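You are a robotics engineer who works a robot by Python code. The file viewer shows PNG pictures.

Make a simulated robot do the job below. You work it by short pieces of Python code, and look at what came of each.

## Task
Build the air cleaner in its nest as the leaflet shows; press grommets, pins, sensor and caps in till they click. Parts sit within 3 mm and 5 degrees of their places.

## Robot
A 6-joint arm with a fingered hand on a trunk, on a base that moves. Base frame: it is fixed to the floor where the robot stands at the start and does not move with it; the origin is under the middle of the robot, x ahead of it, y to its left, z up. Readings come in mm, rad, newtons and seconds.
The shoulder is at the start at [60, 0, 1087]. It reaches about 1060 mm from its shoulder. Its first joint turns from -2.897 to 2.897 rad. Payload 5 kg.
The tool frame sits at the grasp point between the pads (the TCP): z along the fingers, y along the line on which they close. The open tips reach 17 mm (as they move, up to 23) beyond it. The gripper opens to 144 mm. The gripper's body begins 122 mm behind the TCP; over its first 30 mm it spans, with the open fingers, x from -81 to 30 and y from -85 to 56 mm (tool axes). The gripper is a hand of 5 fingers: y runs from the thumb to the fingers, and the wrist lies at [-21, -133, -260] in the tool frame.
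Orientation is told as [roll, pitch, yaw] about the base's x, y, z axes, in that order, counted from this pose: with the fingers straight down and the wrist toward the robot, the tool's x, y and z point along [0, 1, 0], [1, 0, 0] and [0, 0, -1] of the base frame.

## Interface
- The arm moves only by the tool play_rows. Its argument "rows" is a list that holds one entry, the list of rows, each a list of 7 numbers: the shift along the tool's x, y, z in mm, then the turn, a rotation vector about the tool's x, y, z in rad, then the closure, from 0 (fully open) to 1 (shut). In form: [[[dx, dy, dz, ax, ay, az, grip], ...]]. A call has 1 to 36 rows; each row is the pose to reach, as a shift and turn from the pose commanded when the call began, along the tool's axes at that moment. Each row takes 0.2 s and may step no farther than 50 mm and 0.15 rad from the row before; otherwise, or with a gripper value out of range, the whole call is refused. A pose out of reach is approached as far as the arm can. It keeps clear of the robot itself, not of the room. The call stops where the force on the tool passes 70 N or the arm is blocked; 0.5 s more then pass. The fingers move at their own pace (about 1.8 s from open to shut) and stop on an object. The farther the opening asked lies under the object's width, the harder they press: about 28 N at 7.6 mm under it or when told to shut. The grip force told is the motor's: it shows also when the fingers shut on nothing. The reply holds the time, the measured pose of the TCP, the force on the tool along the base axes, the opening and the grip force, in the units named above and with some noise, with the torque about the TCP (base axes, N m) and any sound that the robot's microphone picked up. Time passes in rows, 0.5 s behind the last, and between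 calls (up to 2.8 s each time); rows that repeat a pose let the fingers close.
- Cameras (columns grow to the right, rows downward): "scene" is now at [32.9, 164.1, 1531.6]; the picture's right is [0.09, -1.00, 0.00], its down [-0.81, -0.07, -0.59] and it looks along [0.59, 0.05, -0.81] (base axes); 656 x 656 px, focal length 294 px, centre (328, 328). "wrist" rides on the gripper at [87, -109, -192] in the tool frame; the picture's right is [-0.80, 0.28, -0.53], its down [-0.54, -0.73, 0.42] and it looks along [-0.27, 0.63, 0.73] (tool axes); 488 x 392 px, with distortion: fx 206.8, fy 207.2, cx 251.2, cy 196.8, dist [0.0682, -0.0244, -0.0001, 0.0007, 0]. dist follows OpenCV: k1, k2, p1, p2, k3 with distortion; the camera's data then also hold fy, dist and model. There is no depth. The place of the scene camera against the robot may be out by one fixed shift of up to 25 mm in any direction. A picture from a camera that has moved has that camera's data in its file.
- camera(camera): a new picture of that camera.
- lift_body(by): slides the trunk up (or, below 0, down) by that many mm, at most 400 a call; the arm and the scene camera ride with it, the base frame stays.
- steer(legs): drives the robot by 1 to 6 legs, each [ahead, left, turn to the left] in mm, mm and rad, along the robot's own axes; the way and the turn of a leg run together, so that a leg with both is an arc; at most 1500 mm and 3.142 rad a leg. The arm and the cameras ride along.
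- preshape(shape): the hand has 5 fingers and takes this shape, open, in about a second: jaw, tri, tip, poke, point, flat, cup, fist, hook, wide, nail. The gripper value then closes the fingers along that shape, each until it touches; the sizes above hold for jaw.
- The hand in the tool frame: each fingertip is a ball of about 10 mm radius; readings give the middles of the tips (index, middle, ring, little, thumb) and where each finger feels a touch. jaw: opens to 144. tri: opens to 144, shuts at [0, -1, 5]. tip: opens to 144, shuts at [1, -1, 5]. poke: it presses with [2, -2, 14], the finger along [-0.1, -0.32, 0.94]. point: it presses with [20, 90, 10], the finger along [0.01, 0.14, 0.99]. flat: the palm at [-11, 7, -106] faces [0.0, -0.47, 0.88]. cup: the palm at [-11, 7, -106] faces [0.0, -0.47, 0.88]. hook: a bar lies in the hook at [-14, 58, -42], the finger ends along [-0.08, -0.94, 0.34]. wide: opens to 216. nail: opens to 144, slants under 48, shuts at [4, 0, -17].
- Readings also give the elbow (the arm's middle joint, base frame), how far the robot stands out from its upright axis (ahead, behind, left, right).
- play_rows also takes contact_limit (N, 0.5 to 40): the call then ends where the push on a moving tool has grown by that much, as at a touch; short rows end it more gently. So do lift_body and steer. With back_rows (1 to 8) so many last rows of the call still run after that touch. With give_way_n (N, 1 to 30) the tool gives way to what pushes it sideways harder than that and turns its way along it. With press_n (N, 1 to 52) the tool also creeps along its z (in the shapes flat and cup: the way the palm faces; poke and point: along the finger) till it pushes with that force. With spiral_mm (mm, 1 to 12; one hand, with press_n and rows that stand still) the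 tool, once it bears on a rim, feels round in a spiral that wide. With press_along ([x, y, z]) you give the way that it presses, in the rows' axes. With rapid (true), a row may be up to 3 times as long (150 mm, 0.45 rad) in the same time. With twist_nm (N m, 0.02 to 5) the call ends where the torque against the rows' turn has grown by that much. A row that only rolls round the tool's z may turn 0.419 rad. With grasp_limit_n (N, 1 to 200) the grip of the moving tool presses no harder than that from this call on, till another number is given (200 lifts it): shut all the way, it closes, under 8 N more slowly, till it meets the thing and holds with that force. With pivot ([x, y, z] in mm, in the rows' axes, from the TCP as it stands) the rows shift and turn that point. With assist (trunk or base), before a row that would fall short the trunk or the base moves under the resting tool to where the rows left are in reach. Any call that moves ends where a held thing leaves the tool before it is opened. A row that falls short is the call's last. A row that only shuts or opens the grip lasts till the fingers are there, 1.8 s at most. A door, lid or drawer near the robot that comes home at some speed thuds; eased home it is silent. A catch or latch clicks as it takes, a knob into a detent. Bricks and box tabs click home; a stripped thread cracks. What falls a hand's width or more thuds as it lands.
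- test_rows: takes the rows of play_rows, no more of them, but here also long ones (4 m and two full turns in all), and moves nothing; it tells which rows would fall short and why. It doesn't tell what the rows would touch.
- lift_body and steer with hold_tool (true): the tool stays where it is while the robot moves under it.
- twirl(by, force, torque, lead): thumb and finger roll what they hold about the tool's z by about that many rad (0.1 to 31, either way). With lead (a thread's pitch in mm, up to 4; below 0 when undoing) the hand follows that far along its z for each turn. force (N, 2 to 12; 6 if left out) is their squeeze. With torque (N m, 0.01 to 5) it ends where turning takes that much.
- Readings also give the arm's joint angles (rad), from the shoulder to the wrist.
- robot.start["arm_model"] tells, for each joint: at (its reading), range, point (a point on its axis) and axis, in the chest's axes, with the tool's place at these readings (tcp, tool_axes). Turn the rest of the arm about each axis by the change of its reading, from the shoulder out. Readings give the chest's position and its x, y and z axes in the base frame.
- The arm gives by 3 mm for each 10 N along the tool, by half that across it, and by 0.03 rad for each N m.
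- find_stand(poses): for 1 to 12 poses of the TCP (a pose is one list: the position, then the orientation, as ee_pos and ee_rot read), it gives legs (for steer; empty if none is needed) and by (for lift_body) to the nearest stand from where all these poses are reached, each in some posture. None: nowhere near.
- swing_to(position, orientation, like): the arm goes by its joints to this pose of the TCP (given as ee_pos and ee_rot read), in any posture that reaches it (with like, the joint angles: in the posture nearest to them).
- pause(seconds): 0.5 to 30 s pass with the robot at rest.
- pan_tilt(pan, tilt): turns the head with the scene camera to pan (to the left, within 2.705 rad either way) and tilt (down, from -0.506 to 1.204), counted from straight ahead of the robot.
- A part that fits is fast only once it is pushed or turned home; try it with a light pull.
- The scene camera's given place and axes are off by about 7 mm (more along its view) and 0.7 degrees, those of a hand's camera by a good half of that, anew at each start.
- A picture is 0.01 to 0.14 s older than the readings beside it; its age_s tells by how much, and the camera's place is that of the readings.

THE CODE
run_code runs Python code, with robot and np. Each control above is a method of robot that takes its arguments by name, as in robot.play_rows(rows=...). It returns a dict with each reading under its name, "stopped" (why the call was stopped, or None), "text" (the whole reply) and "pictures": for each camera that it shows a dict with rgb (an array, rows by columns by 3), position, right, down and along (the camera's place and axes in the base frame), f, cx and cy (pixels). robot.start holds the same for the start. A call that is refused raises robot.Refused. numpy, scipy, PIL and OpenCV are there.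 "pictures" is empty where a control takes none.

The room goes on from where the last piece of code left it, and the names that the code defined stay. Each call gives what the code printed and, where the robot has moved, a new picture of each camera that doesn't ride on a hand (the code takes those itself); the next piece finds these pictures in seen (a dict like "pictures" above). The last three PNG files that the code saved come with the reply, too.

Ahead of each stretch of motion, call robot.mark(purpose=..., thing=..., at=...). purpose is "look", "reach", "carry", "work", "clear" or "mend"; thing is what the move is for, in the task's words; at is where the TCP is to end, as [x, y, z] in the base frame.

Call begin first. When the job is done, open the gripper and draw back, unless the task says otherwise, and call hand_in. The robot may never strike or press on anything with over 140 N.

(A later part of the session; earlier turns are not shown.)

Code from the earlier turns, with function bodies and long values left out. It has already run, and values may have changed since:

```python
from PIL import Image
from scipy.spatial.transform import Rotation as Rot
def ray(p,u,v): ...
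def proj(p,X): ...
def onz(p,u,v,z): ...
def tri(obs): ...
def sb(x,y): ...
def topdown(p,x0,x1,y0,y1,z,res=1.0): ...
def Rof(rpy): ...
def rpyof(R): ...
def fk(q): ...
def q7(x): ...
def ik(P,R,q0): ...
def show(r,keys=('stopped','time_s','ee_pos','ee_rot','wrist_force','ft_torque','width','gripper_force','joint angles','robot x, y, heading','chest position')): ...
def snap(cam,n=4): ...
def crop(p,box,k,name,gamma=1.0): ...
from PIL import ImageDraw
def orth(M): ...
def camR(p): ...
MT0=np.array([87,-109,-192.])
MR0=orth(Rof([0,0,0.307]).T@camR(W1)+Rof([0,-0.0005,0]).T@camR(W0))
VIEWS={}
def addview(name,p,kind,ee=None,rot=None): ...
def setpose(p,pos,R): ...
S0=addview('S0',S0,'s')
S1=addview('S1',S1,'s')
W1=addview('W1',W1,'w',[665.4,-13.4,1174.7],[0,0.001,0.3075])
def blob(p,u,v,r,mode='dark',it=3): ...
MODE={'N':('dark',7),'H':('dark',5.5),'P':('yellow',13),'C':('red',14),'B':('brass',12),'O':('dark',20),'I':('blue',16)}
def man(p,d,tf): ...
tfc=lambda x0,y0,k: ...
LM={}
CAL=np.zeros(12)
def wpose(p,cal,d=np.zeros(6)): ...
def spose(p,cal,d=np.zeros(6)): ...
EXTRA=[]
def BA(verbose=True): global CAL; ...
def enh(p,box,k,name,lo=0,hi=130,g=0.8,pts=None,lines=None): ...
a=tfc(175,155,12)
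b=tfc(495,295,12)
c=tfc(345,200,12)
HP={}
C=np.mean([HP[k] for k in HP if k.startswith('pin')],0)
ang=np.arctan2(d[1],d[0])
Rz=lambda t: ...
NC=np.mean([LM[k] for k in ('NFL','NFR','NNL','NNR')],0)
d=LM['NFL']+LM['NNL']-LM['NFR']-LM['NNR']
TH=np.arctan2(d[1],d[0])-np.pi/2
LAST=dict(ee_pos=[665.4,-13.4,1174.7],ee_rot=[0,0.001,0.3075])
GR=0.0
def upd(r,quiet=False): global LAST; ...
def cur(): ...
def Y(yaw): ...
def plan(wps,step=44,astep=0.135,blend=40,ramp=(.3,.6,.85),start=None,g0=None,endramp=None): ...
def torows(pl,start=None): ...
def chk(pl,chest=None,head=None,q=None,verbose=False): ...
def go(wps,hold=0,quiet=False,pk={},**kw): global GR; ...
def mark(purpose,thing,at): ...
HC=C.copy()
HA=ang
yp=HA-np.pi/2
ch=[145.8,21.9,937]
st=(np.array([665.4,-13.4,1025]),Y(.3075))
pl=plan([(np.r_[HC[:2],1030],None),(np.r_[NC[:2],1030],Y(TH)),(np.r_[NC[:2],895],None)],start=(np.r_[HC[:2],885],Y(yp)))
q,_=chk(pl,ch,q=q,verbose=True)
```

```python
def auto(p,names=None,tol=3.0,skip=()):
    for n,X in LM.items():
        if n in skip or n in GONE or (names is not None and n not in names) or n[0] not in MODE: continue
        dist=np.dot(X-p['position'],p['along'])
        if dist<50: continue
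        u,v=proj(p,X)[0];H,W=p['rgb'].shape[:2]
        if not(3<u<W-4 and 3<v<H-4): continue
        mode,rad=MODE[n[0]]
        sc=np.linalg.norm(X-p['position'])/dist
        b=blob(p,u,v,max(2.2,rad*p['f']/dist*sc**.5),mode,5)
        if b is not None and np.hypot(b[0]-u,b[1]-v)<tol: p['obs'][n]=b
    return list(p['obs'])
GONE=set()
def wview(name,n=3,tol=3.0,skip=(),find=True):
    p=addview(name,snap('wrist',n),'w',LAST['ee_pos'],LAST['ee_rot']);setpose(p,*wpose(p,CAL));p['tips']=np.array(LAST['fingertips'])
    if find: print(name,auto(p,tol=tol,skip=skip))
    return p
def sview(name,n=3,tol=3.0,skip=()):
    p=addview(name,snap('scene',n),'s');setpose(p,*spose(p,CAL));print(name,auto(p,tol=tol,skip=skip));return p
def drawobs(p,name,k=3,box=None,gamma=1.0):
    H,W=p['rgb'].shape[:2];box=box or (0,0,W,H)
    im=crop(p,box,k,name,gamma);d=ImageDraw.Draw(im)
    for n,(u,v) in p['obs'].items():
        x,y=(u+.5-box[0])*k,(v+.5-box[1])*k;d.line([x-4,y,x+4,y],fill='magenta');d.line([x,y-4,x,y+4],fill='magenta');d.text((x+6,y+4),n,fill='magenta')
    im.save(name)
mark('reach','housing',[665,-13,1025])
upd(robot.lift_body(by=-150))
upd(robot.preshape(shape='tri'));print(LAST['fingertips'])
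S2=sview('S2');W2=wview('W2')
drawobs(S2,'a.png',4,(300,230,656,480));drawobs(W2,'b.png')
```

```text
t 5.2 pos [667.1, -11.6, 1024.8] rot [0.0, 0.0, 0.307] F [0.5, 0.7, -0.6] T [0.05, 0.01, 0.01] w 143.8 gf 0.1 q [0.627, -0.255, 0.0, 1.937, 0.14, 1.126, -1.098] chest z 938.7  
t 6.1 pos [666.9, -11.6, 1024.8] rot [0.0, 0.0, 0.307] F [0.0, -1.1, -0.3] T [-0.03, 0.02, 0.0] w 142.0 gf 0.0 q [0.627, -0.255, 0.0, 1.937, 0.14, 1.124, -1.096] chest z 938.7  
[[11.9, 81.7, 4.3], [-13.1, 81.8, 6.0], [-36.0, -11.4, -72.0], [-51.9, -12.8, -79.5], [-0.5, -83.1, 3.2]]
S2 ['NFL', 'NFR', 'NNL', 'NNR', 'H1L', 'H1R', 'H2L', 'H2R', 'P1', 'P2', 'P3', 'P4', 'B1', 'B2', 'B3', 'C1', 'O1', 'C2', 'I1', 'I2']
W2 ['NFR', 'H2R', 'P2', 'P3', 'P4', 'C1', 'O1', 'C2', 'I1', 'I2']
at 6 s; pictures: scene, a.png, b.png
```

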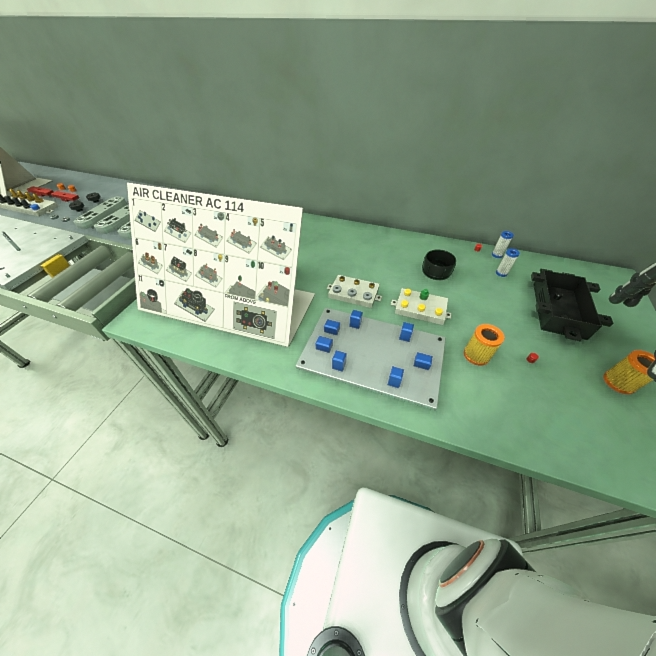

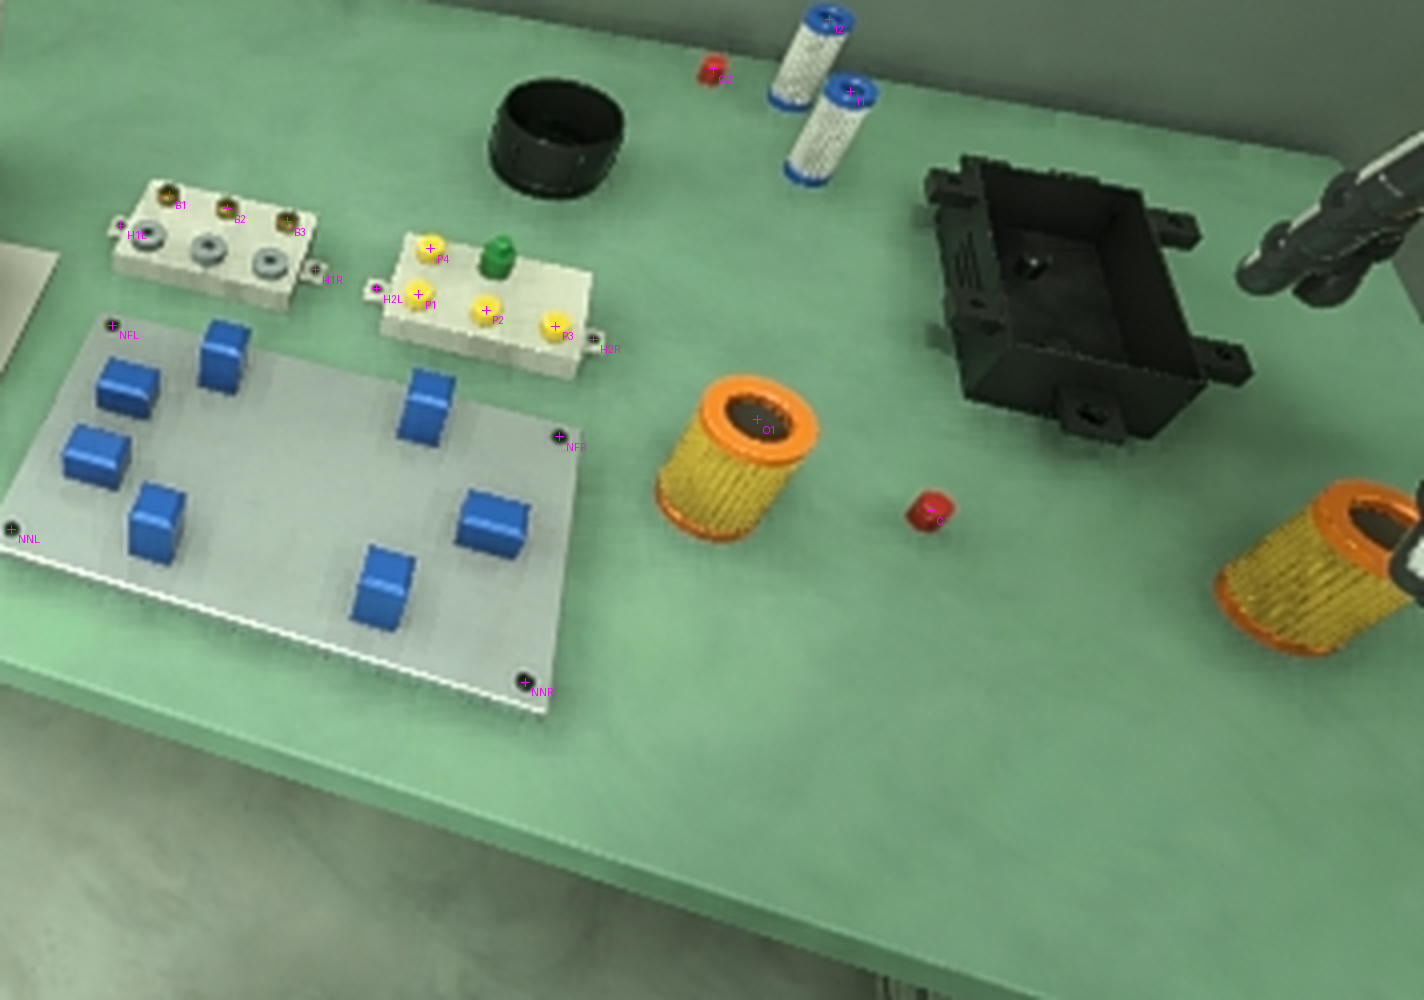

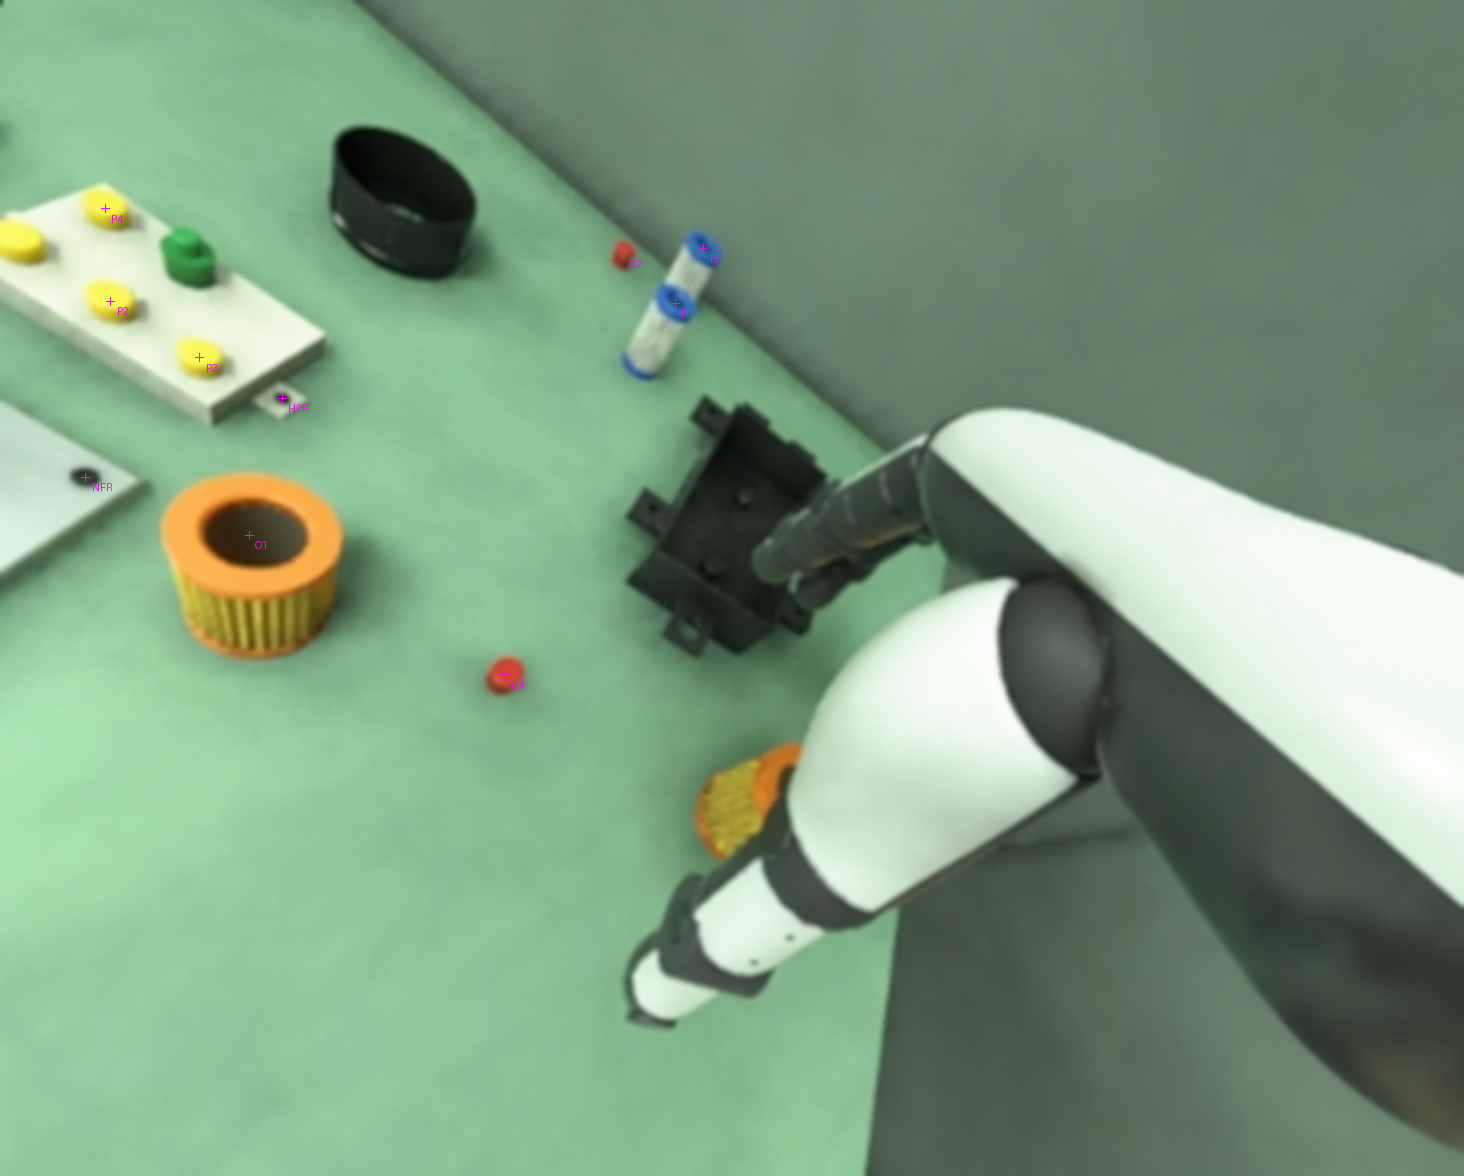

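```python
for v in VIEWS.values():
    for n in ('O1','O2'): v['obs'].pop(n,None)
O_est={n:LM.pop(n) for n in ('O1','O2')}
BA()
HOBS={'pinFL':((450,183),(212,230),(192,310)),'pinFR':((865,468),(773,348),(596,257)),'pinNL':((220,540),(237,588),(310,570)),'pinNR':((708,851),(862,740),(742,508))}
for n,(w,s1,s0) in HOBS.items(): HP[n]=tri([(W1,*a(*w)),(S1,*b(*s1)),(S0,*c(*s0))])[0]
HC=np.mean([HP[k] for k in HOBS],0);print(HC)
mark('reach','housing',[*HC[:2],950])
go([(np.r_[HC[:2]-[25,8],1000],Y(yp)),(np.r_[HC[:2],950],None)],pk=dict(blend=60))
W3=wview('W3');drawobs(W3,'a.png',gamma=.7)
```

```text
cal w [0.84 0.53 0.35] [7.97 2.93 4.23] sd [3.33 3.16 3.86] [4.2  2.9  3.78] 
 s [ 0.04  3.04 -3.91] [-3.62 -6.96  6.73]
S0 19 rms 0.07 {} [-1.5  -0.36 -0.03] [ 1.34  1.18 -0.32]
S1 19 rms 0.07 {} [ 0.28  0.49 -0.15] [-0.25 -0.19 -0.27]
W0 6 rms 0.19 {} [ 0.03  0.01 -0.01] [-0.07  0.23 -0.17]
W1 11 rms 0.10 {} [0.02 0.15 0.02] [ 0.58 -0.16  0.17]
S2 19 rms 0.06 {} [0.6  0.44 0.35] [ 0.3  -0.58  0.4 ]
W2 9 rms 0.14 {} [-0.04 -0.16 -0.01] [-0.36 -0.15 -0.02]
NFL [531.14 522.67 866.92] [3.12 3.32 4.51]
NFR [609.93 261.76 866.92] [3.23 3.12 4.51]
NNL [374.89 474.9  866.92] [2.64 2.91 4.51]
NNR [453.61 214.39 866.92] [2.77 2.72 4.51]
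H1L [618.81 581.02 858.73] [3.42 3.75 4.56]
H1R [657.98 449.36 858.73] [3.33 3.49 4.56]
H2L [665.86 407.68 858.73] [3.39 3.46 4.56]
H2R [705.27 276.52 858.72] [3.55 3.46 4.56]
P1 [656.03 376.68 878.86] [3.3  3.37 4.49]
P2 [668.11 336.76 878.86] [3.34 3.37 4.49]
P3 [679.98 296.73 878.86] [3.41 3.38 4.49]
P4 [699.07 389.89 878.86] [3.45 3.55 4.49]
B1 [646.35 560.18 876.74] [5.25 4.58 6.26]
B2 [657.91 520.08 876.74] [5.3  4.36 6.26]
B3 [669.78 480.07 876.74] [5.37 4.16 6.26]
C1 [682.83  78.03 863.94] [3.84 3.48 4.61]
C2 [1033.92  311.47  864.39] [5.25 4.96 5.16]
I1 [956.74 215.92 924.92] [5.3  4.58 5.02]
I2 [1041.69  252.3   924.31] [5.94 5.   5.22]
[890.74  57.75 903.5 ]
t 10.1 pos [889.0, 57.9, 950.2] rot [-0.001, -0.002, -1.262] F [0.6, 0.6, 0.8] T [-0.03, -0.02, 0.0] w 142.0 gf 0.0 q [0.089, 0.581, 0.0, 1.093, -1.18, 1.726, 1.033] chest z 940.1  
  >> ["joints allow a turn about the tool's z of: [0.524, -2.793]"]
   err [-1.74  0.15  0.2 ] [-2.21  0.35  5.7 ]
W3 []
at 10 s; pictures: scene, a.png
```

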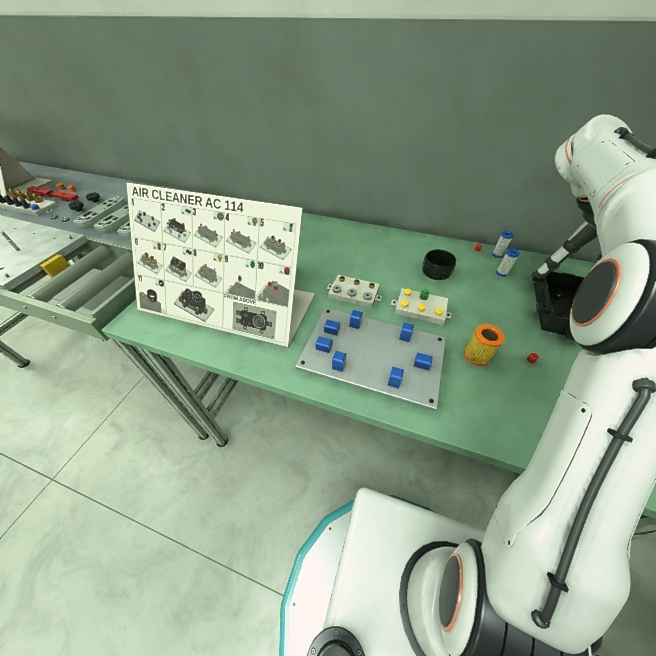

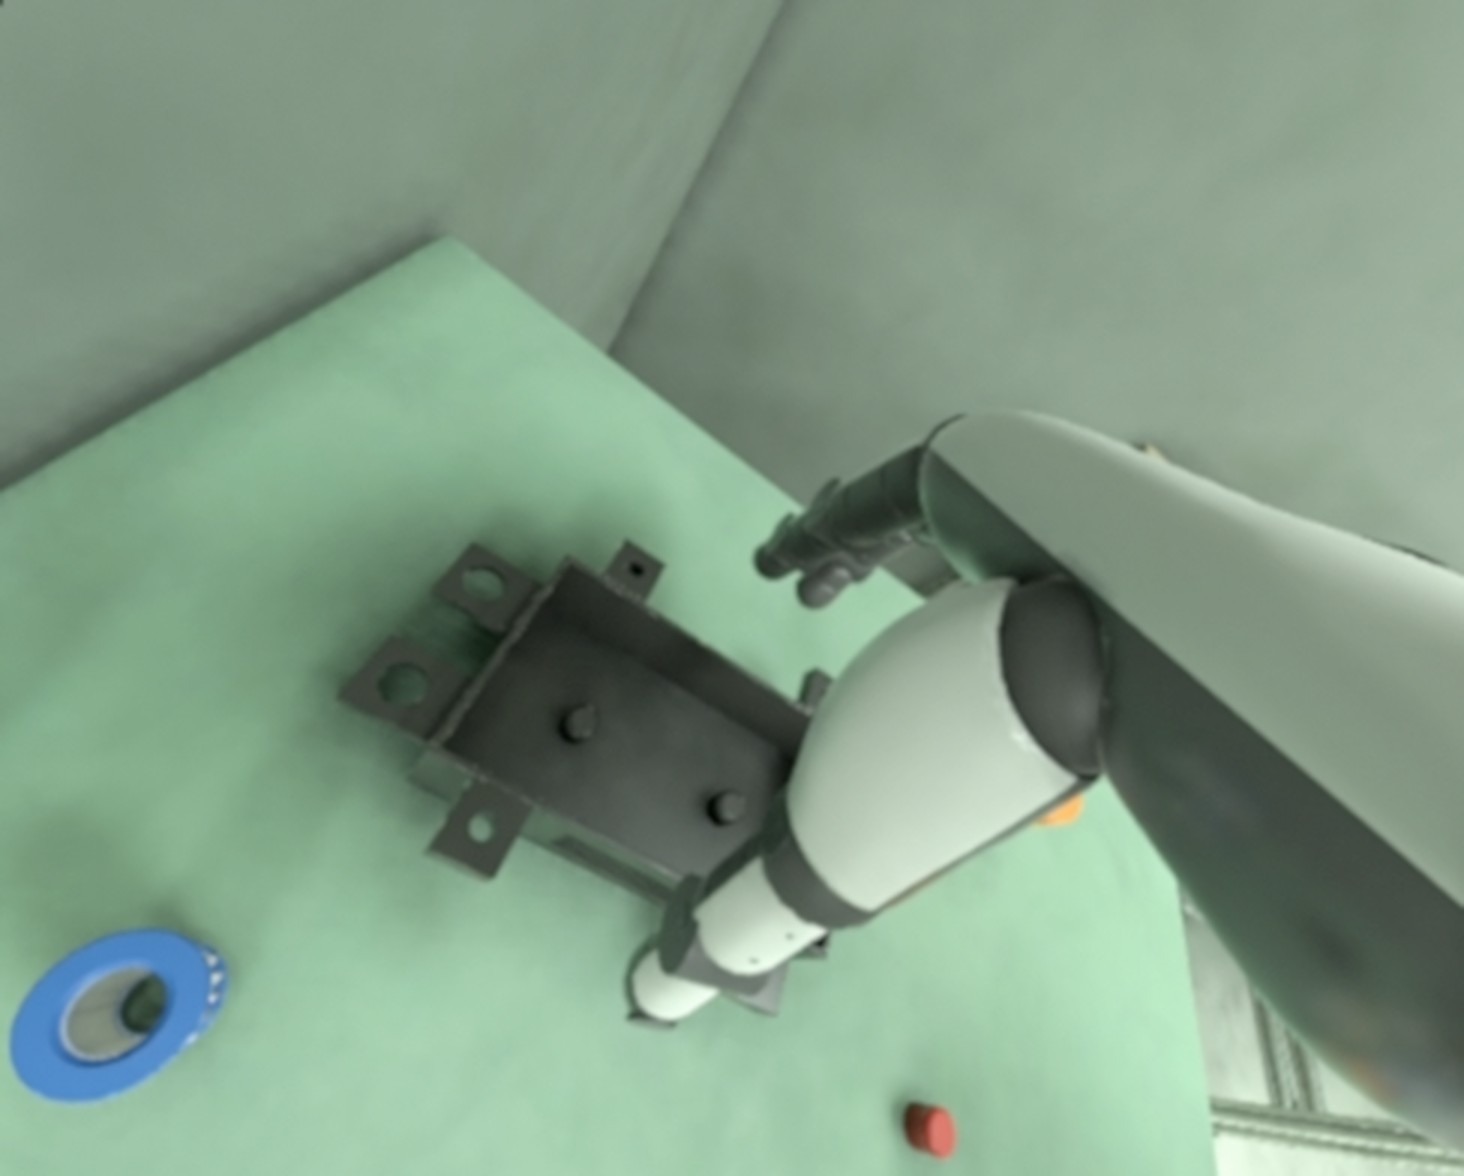

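```python
pts=np.array([HP[k] for k in HOBS])
enh(W3,(105,165,295,345),7,'a.png',hi=200,pts=np.r_[pts,W3['ee']+W3['tips']@W3['Rt'].T])
enh(W2,(200,125,285,225),12,'b.png',hi=160,pts=pts)
enh(S2,(525,260,620,350),12,'c.png',hi=130,pts=pts)
print(proj(W3,[LM['C1'],LM['I1']])*3)
```

```text
[[ 931.58 1144.32]
 [  85.82 1043.62]]
at 10 s; pictures: a.png, b.png, c.png
```

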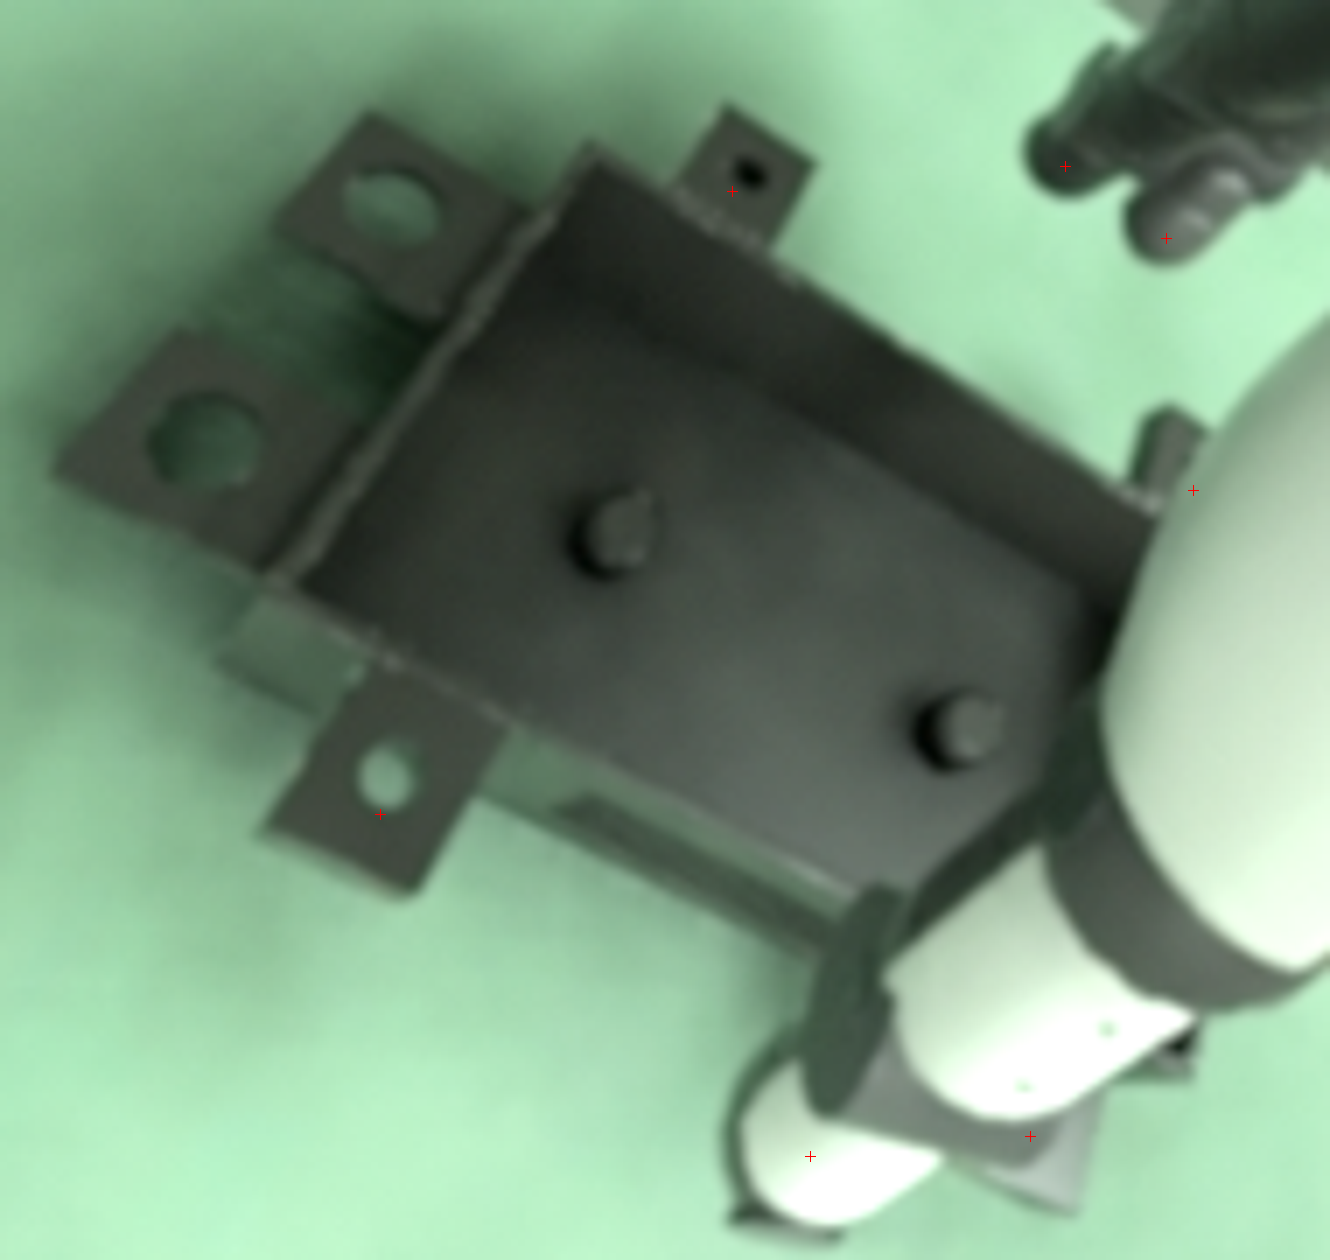

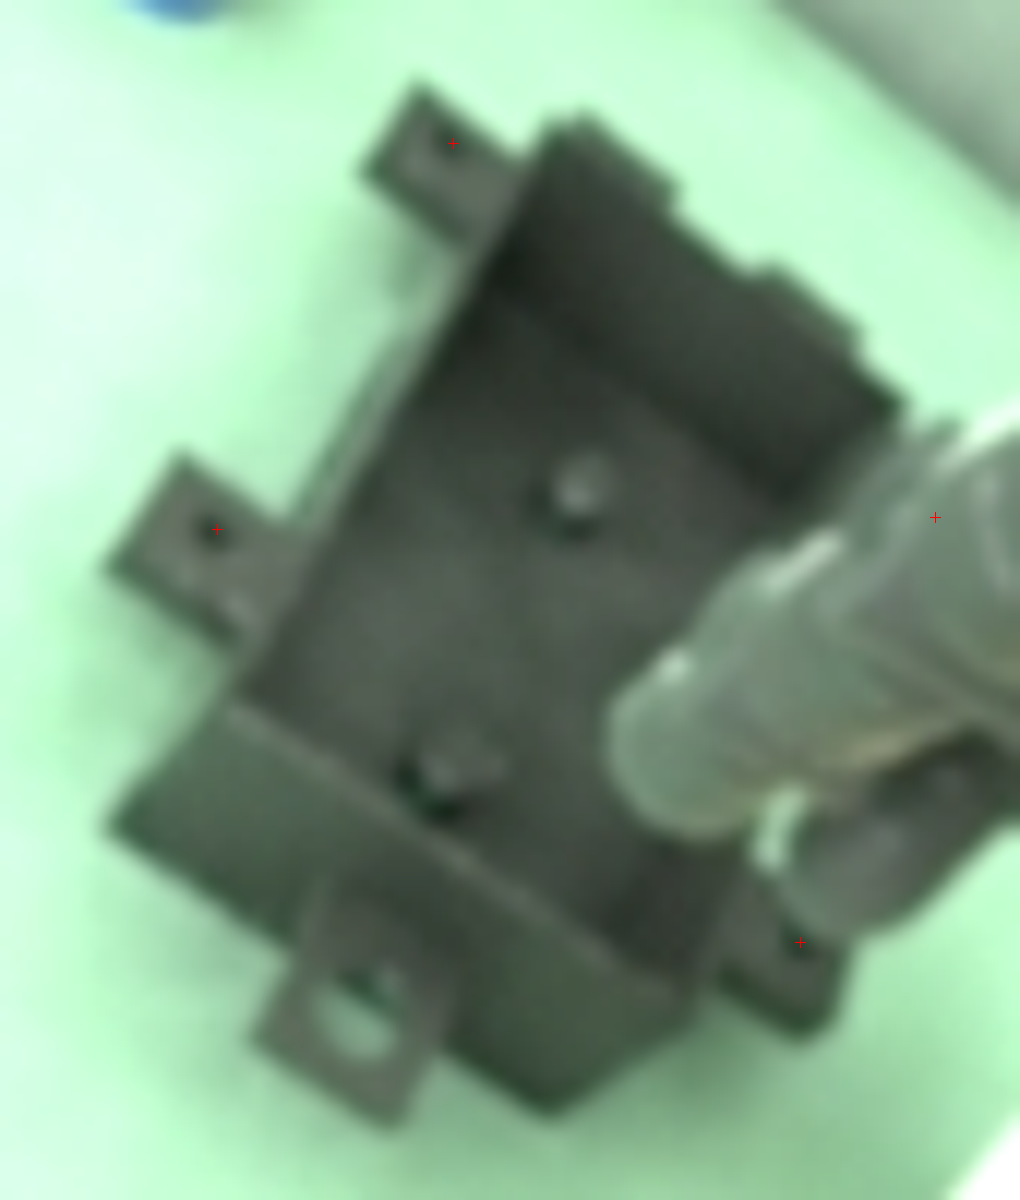

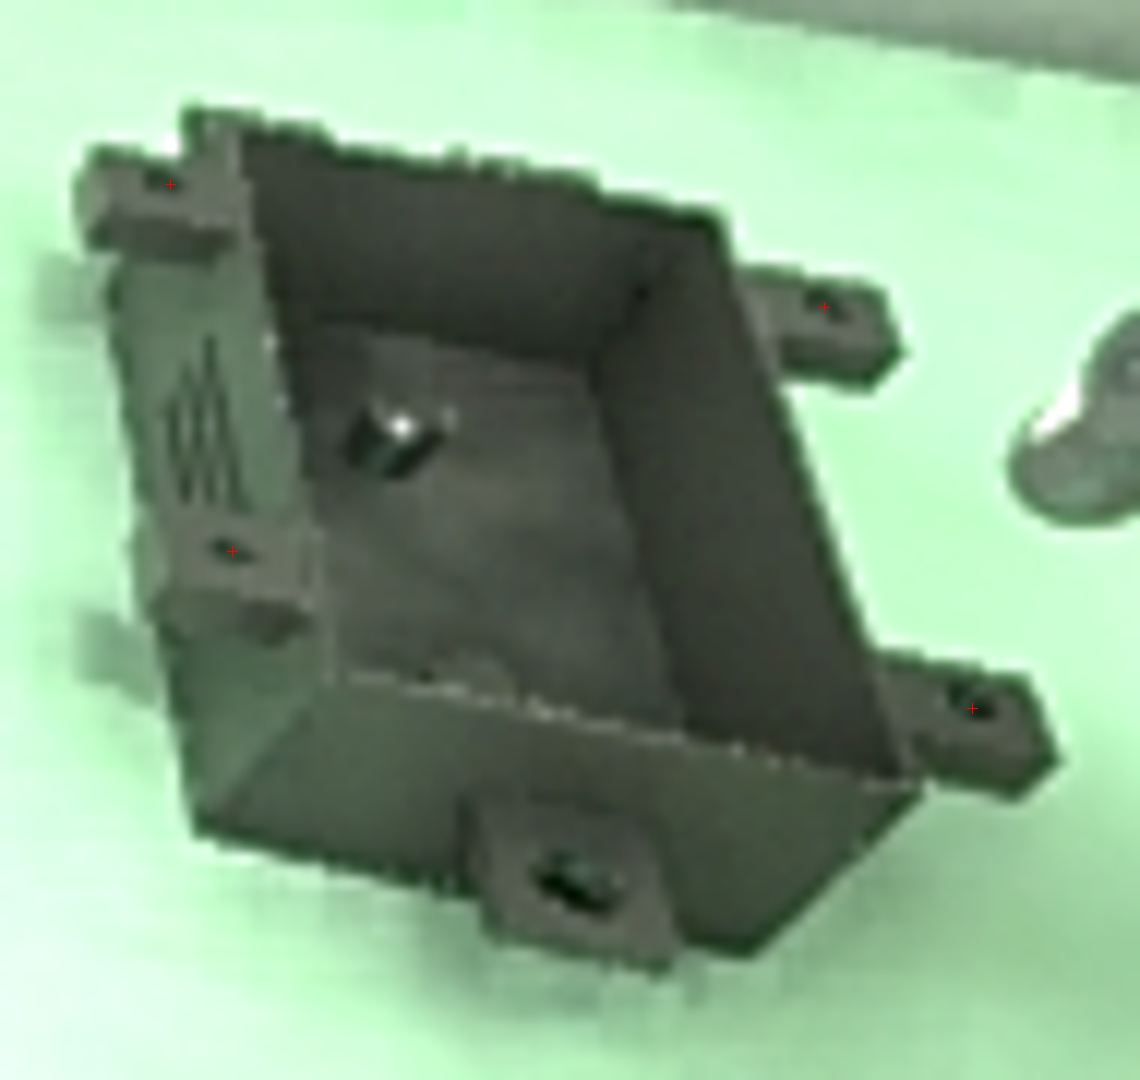

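```python
def put(p,d,tf):
    for n,xy in d.items(): p['obs'][n]=np.array(tf(*xy))
put(W3,dict(KpFL=(386,777),KpFR=(749,173),KrFR=(590,141),KrFL=(268,574),KeFL=(258,828),KeFR=(818,161),KeFL2=(412,893),KeFR2=(728,102),Ks1=(622,527),Ks2=(972,722)),tfc(105,165,7))
put(W2,dict(KpFL=(448,143),KpNL=(210,530),KpNR=(800,942),KrFR=(910,405),KrFL=(548,125),KeFL=(417,78),Ks1=(585,482),Ks2=(465,762),KbNL=(103,825),KbNR=(552,1118),KrNL=(222,705),KrNR=(693,1015)),tfc(200,125,12))
put(S2,dict(KpFL=(165,183),KpFR=(825,305),KpNL=(232,549),KpNR=(972,704),KrFR=(725,208),KrNR=(925,788),KbNL=(195,832),KbNR=(752,958),KeFR=(882,285),KeFL=(92,145),KrNL=(322,678)),tfc(525,260,12))
put(W1,dict(KpFL=(450,183),KpFR=(865,468),KpNL=(220,540),KpNR=(708,851),KrFR=(852,368),KrFL=(545,152),KrNR=(607,912),KrNL=(225,688),KbNL=(143,765),KbNR=(517,992),KeFL=(430,128),KeFR=(912,468),Ks1=(575,442),Ks2=(438,697)),tfc(175,155,12))
put(S1,dict(KpFL=(212,230),KpFR=(773,348),KpNL=(237,588),KpNR=(862,740),KrFR=(692,260),KrNR=(808,820),KbNL=(213,825),KbNR=(680,944)),tfc(495,295,12))
put(S0,dict(KpFL=(192,310),KpFR=(596,257),KpNL=(310,570),KpNR=(742,508),KrFR=(520,208),KrNR=(730,578),KbNL=(365,768)),tfc(345,200,12))
man(W3,dict(C1=(931,1131)),tfc(0,0,3))
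W3['obs']['I1']=np.array([110/3-.5,1014/3-.5])
TIPOBS=[(np.array([11.9,81.7,4.3]),tfc(105,165,7)(1067,155)),(np.array([-13.1,81.8,6.0]),tfc(105,165,7)(1169,224))]
def toolcam(cal):
    p=dict(f=W3['f'],fy=W3['fy'],cx=W3['cx'],cy=W3['cy'],dist=W3['dist']);setpose(p,MT0+cal[:3],MR0@Rot.from_rotvec(cal[3:6]).as_matrix());return p
def ex1(cal,L):
    p=toolcam(cal);o=[(proj(p,[t[0] for t in TIPOBS])-np.array([t[1] for t in TIPOBS])).ravel()/.8]
    z=np.array([L[k][2] for k in L if k.startswith('Kp')]);o.append((z-z.mean())/.2)
    z=np.array([L[k][2] for k in L if k.startswith('Kr')]);o.append((z-z.mean())/.2)
    return np.concatenate(o)
EXTRA[:]=[ex1]
BA()
print(proj(toolcam(CAL),[t[0] for t in TIPOBS])-np.array([t[1] for t in TIPOBS]))
HC=np.mean([LM[k] for k in LM if k.startswith('Kp')],0)
d=(LM['KpFL']+LM['KpFR']-LM['KpNL']-LM['KpNR']+LM['KrFL']+LM['KrFR']-LM['KrNL']-LM['KrNR']);HA=np.arctan2(d[1],d[0]);print(HC,HA)
for n in LM:
    if n[0]=='K': print(n,Rz(-HA)@(LM[n]-HC))
```

```text
cal w [-0.32 -2.1   0.88] [7.03 5.58 6.79] sd [1.04 1.2  1.39] [2.35 1.97 2.2 ] 
 s [-0.16  4.68 -4.53] [-2.74 -4.75  9.85]
S0 26 rms 0.11 {} [-1.64 -0.39 -0.13] [ 1.36  1.27 -0.42]
S1 27 rms 0.10 {} [ 0.31  0.41 -0.13] [-0.17 -0.26 -0.3 ]
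W0 6 rms 0.25 {} [ 0.02  0.01 -0.01] [-0.05  0.32 -0.2 ]
W1 25 rms 0.36 {'KrNL': [-0.8, -0.2], 'KeFR': [-1.9, 0.3], 'Ks2': [0.8, -0.1]} [0.01 0.17 0.01] [ 0.66 -0.17  0.16]
S2 30 rms 0.21 {'KrFR': [-0.3, 0.8], 'KrNL': [0.9, -0.2]} [0.59 0.57 0.42] [ 0.32 -0.66  0.17]
W2 21 rms 0.20 {'KrFL': [1.0, -0.0]} [-0.   -0.24  0.05] [-0.37 -0.31 -0.38]
W3 10 rms 0.16 {} [-0.02  0.04 -0.05] [0.03 0.04 0.32]
NFL [531.58 521.01 866.38] [1.85 1.99 1.61]
NFR [609.29 259.59 866.39] [1.13 1.08 1.61]
NNL [374.97 473.78 866.39] [1.9  2.08 1.61]
NNR [452.63 212.81 866.39] [1.32 1.25 1.61]
H1L [619.51 579.03 858.32] [1.92 2.14 1.69]
H1R [658.08 447.08 858.33] [1.47 1.6  1.69]
H2L [665.83 405.37 858.33] [1.49 1.49 1.69]
H2R [704.72 273.99 858.32] [1.14 1.06 1.68]
P1 [655.8  374.37 878.46] [1.36 1.39 1.65]
P2 [667.74 334.37 878.46] [1.26 1.26 1.64]
P3 [679.45 294.29 878.47] [1.19 1.13 1.64]
P4 [698.93 387.42 878.47] [1.36 1.42 1.65]
B1 [646.82 557.96 876.51] [4.39 3.32 4.63]
B2 [658.22 517.79 876.51] [4.42 3.   4.63]
B3 [669.92 477.71 876.51] [4.46 2.69 4.63]
C1 [681.44  75.58 863.54] [0.82 0.67 1.28]
C2 [1033.4   307.67  864.5 ] [2.35 1.53 2.28]
I1 [956.81 212.4  924.31] [0.94 1.12 1.81]
I2 [1040.69  248.42  924.53] [3.6  1.63 2.71]
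KpFL [928.87 132.48 903.13] [0.85 0.92 1.57]
KpFR [965.12  12.38 903.14] [1.   0.98 1.57]
KpNL [814.13  97.54 903.14] [1.26 0.88 1.58]
KpNR [849.88 -23.12 903.13] [1.33 0.84 1.58]
KrFR [988.91  33.04 901.15] [1.06 0.98 1.66]
KrNR [821.59 -17.86 901.13] [1.35 0.86 1.67]
KbNL [791.74  75.77 854.11] [2.38 0.89 2.98]
KbNR [819.76 -18.09 853.92] [3.08 1.21 3.6 ]
KrFL [962.02 124.75 901.1 ] [0.95 1.01 1.67]
KrNL [791.52  74.51 901.1 ] [1.36 0.98 1.67]
KeFL [936.13 147.29 901.78] [0.88 0.97 1.84]
KeFR [957.3    8.36 917.05] [1.06 1.28 1.93]
Ks1 [930.21  66.96 868.9 ] [0.96 1.04 2.09]
Ks2 [850.26  41.59 869.1 ] [0.89 0.94 1.85]
[[ 0.29 -0.55]
 [-0.92 -0.08]]
[889.5   54.82 903.13] 0.2934404973665069
KpFL [60.15 62.95 -0.01]
KpFR [ 60.11 -62.5    0.01]
KpNL [-59.79  62.69   0.  ]
KpNR [-60.47 -63.15  -0.  ]
KrFR [ 88.86 -49.61  -1.98]
KrNR [-86.03 -49.93  -2.  ]
KbNL [-87.52  48.33 -49.02]
KbNR [-87.85 -49.62 -49.22]
KrFL [89.65 45.97 -2.04]
KrNL [-88.09  47.19  -2.04]
KeFL [71.38 75.03 -1.36]
KeFR [ 51.46 -64.08  13.92]
Ks1 [ 42.48  -0.15 -34.24]
Ks2 [-41.39  -1.32 -34.04]
at 10 s; pictures: none, as the robot has not moved
```

```python
for v in VIEWS.values(): v['obs'].pop('KeFR',None)
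LM.pop('KeFR');BA(False)
ZT=854.3
yp=HA-np.pi/2
G=np.r_[HC[:2]+Rz(HA)[:2,:2]@[0.5,-0.5],889]
mark('reach','housing',G)
go([(G+[0,0,35],Y(yp),0.06),(G,None,0.15)],pk=dict(step=25))
print(LAST['fingertips'])
go([(cur()[0],None,0.3)],quiet=True) if False else None
def grip(g,n=1,**kw):
    global GR
    r=robot.play_rows(rows=[[[0,0,0,0,0,0,float(g)]]*n],**kw);GR=g;upd(r);print('   tips',r['fingertips']);return r
grip(1.0,2)
W4=wview('W4',find=False);crop(W4,(0,0,488,392),3,'a.png',.7)
```

```text
cal w [-0.32 -2.07  0.93] [7.03 5.72 6.73] sd [1.05 1.2  1.39] [2.37 1.97 2.2 ] 
 s [ 0.75  4.67 -4.45] [-2.7  -5.6   9.94]
t 11.8 pos [893.2, 49.6, 908.4] rot [0.014, -0.07, -1.285] F [-2.3, -1.7, 28.5] T [-2.11, -0.47, -0.18] w 122.9 gf 0.1 q [0.075, 0.6, 0.0, 1.194, -1.22, 1.62, 1.204] chest z 938.8  
  >> ['touch: [[12.0, 72.4, 13.3], [-13.0, 74.4, 13.1], -, -, -]', "joints allow a turn about the tool's z of: [0.524, -2.967]"]
   err [ 3.08 -4.88 19.4 ] [-63.09 -33.4   -7.15]
[[11.9, 72.9, 5.7], [-13.3, 75.0, 4.0], [-35.2, -10.6, -80.8], [-50.8, -12.1, -90.2], [-0.1, -64.9, 5.9]]
t 15.4 pos [894.4, 47.3, 907.2] rot [0.012, -0.067, -1.289] F [2.1, -7.4, 28.8] T [-1.86, -0.33, -0.21] w 85.3 gf 27.6 q [0.08, 0.606, 0.0, 1.183, -1.216, 1.627, 1.194] chest z 938.7  
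  >> ['mean force: [-0.96, -3.79, 28.14]', 'touch: [[16.5, 70.5, 15.6], [-11.9, 70.7, 12.2], -, -, [1.0, -28.3, 6.4]]', "joints allow a turn about the tool's z of: [0.524, -2.967]"]
   tips [[11.9, 67.0, 5.0], [-12.8, 71.7, 4.4], [-35.0, -9.3, -90.9], [-52.6, -7.8, -97.5], [0.2, -36.2, 3.1]]
at 15 s; pictures: scene, a.png
```

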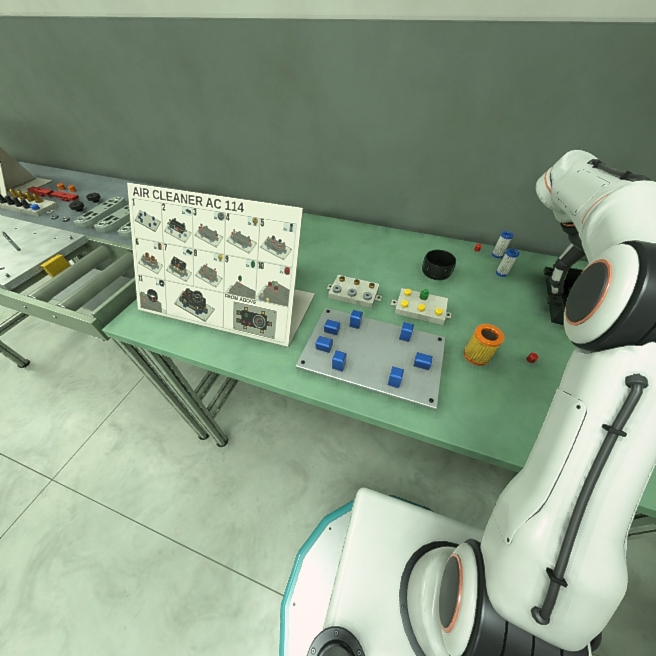

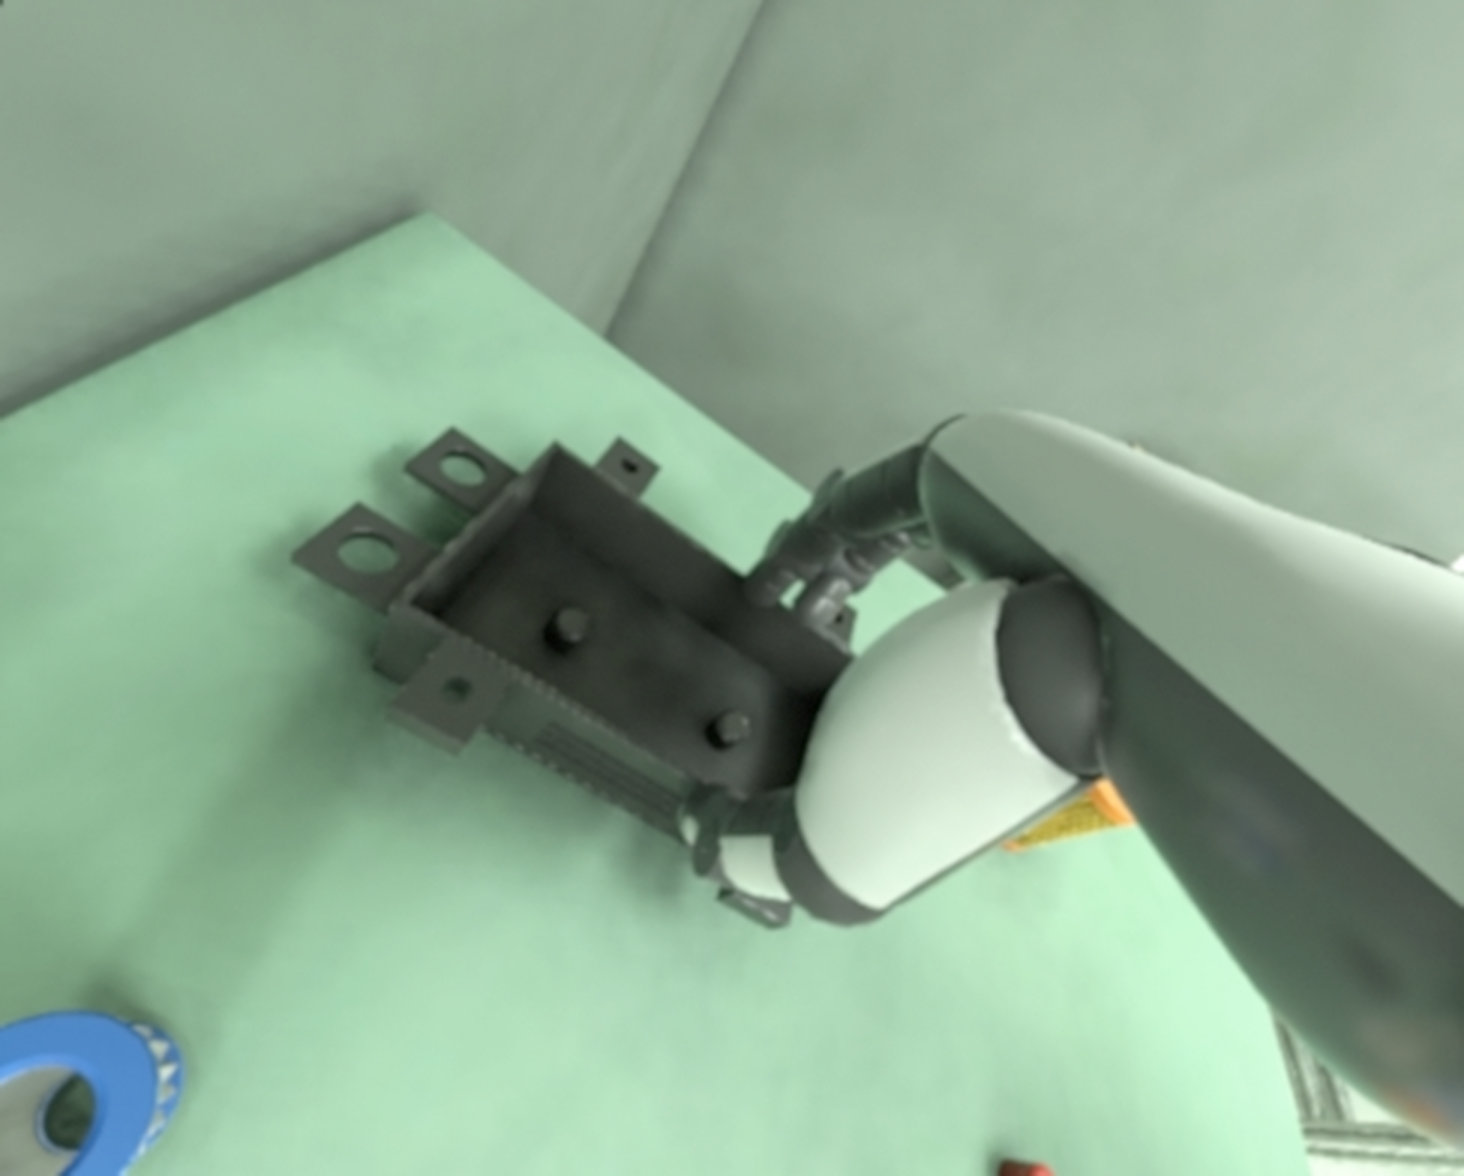

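```python
K=[k for k in LM if k[0]=='K']
P,R=cur()
enh(W4,(80,120,320,330),5,'a.png',hi=220,pts=np.r_[[LM[k] for k in K],P+np.array(LAST['fingertips'])@R.T])
enh(W3,(80,150,320,360),5,'b.png',hi=220,pts=np.r_[[LM[k] for k in K]])
for k in K: print(k,R.T@(LM[k]-P))
print(proj(W4,[LM['C1'],LM['I1']])*3)
```

```text
KpFL [ 56.78 -72.31   0.03]
KpFR [58.11 52.78  8.43]
KpNL [-63.04 -70.64  -1.3 ]
KpNR [-62.36  54.85   7.14]
KrFR [86.69 39.47  9.85]
KrNR [-88.1   41.83   7.93]
KbNL [-91.07 -59.25  48.42]
KbNR [-90.15  38.56  55.44]
KrFL [ 86.43 -55.83   3.5 ]
KrNL [-91.21 -54.99   1.43]
KeFL [ 67.85 -84.59   0.65]
Ks1 [ 39.39 -11.44  38.07]
Ks2 [-44.45  -9.29  37.01]
[[1038.07 1190.65]
 [  11.18 1132.57]]
at 15 s; pictures: a.png, b.png
```

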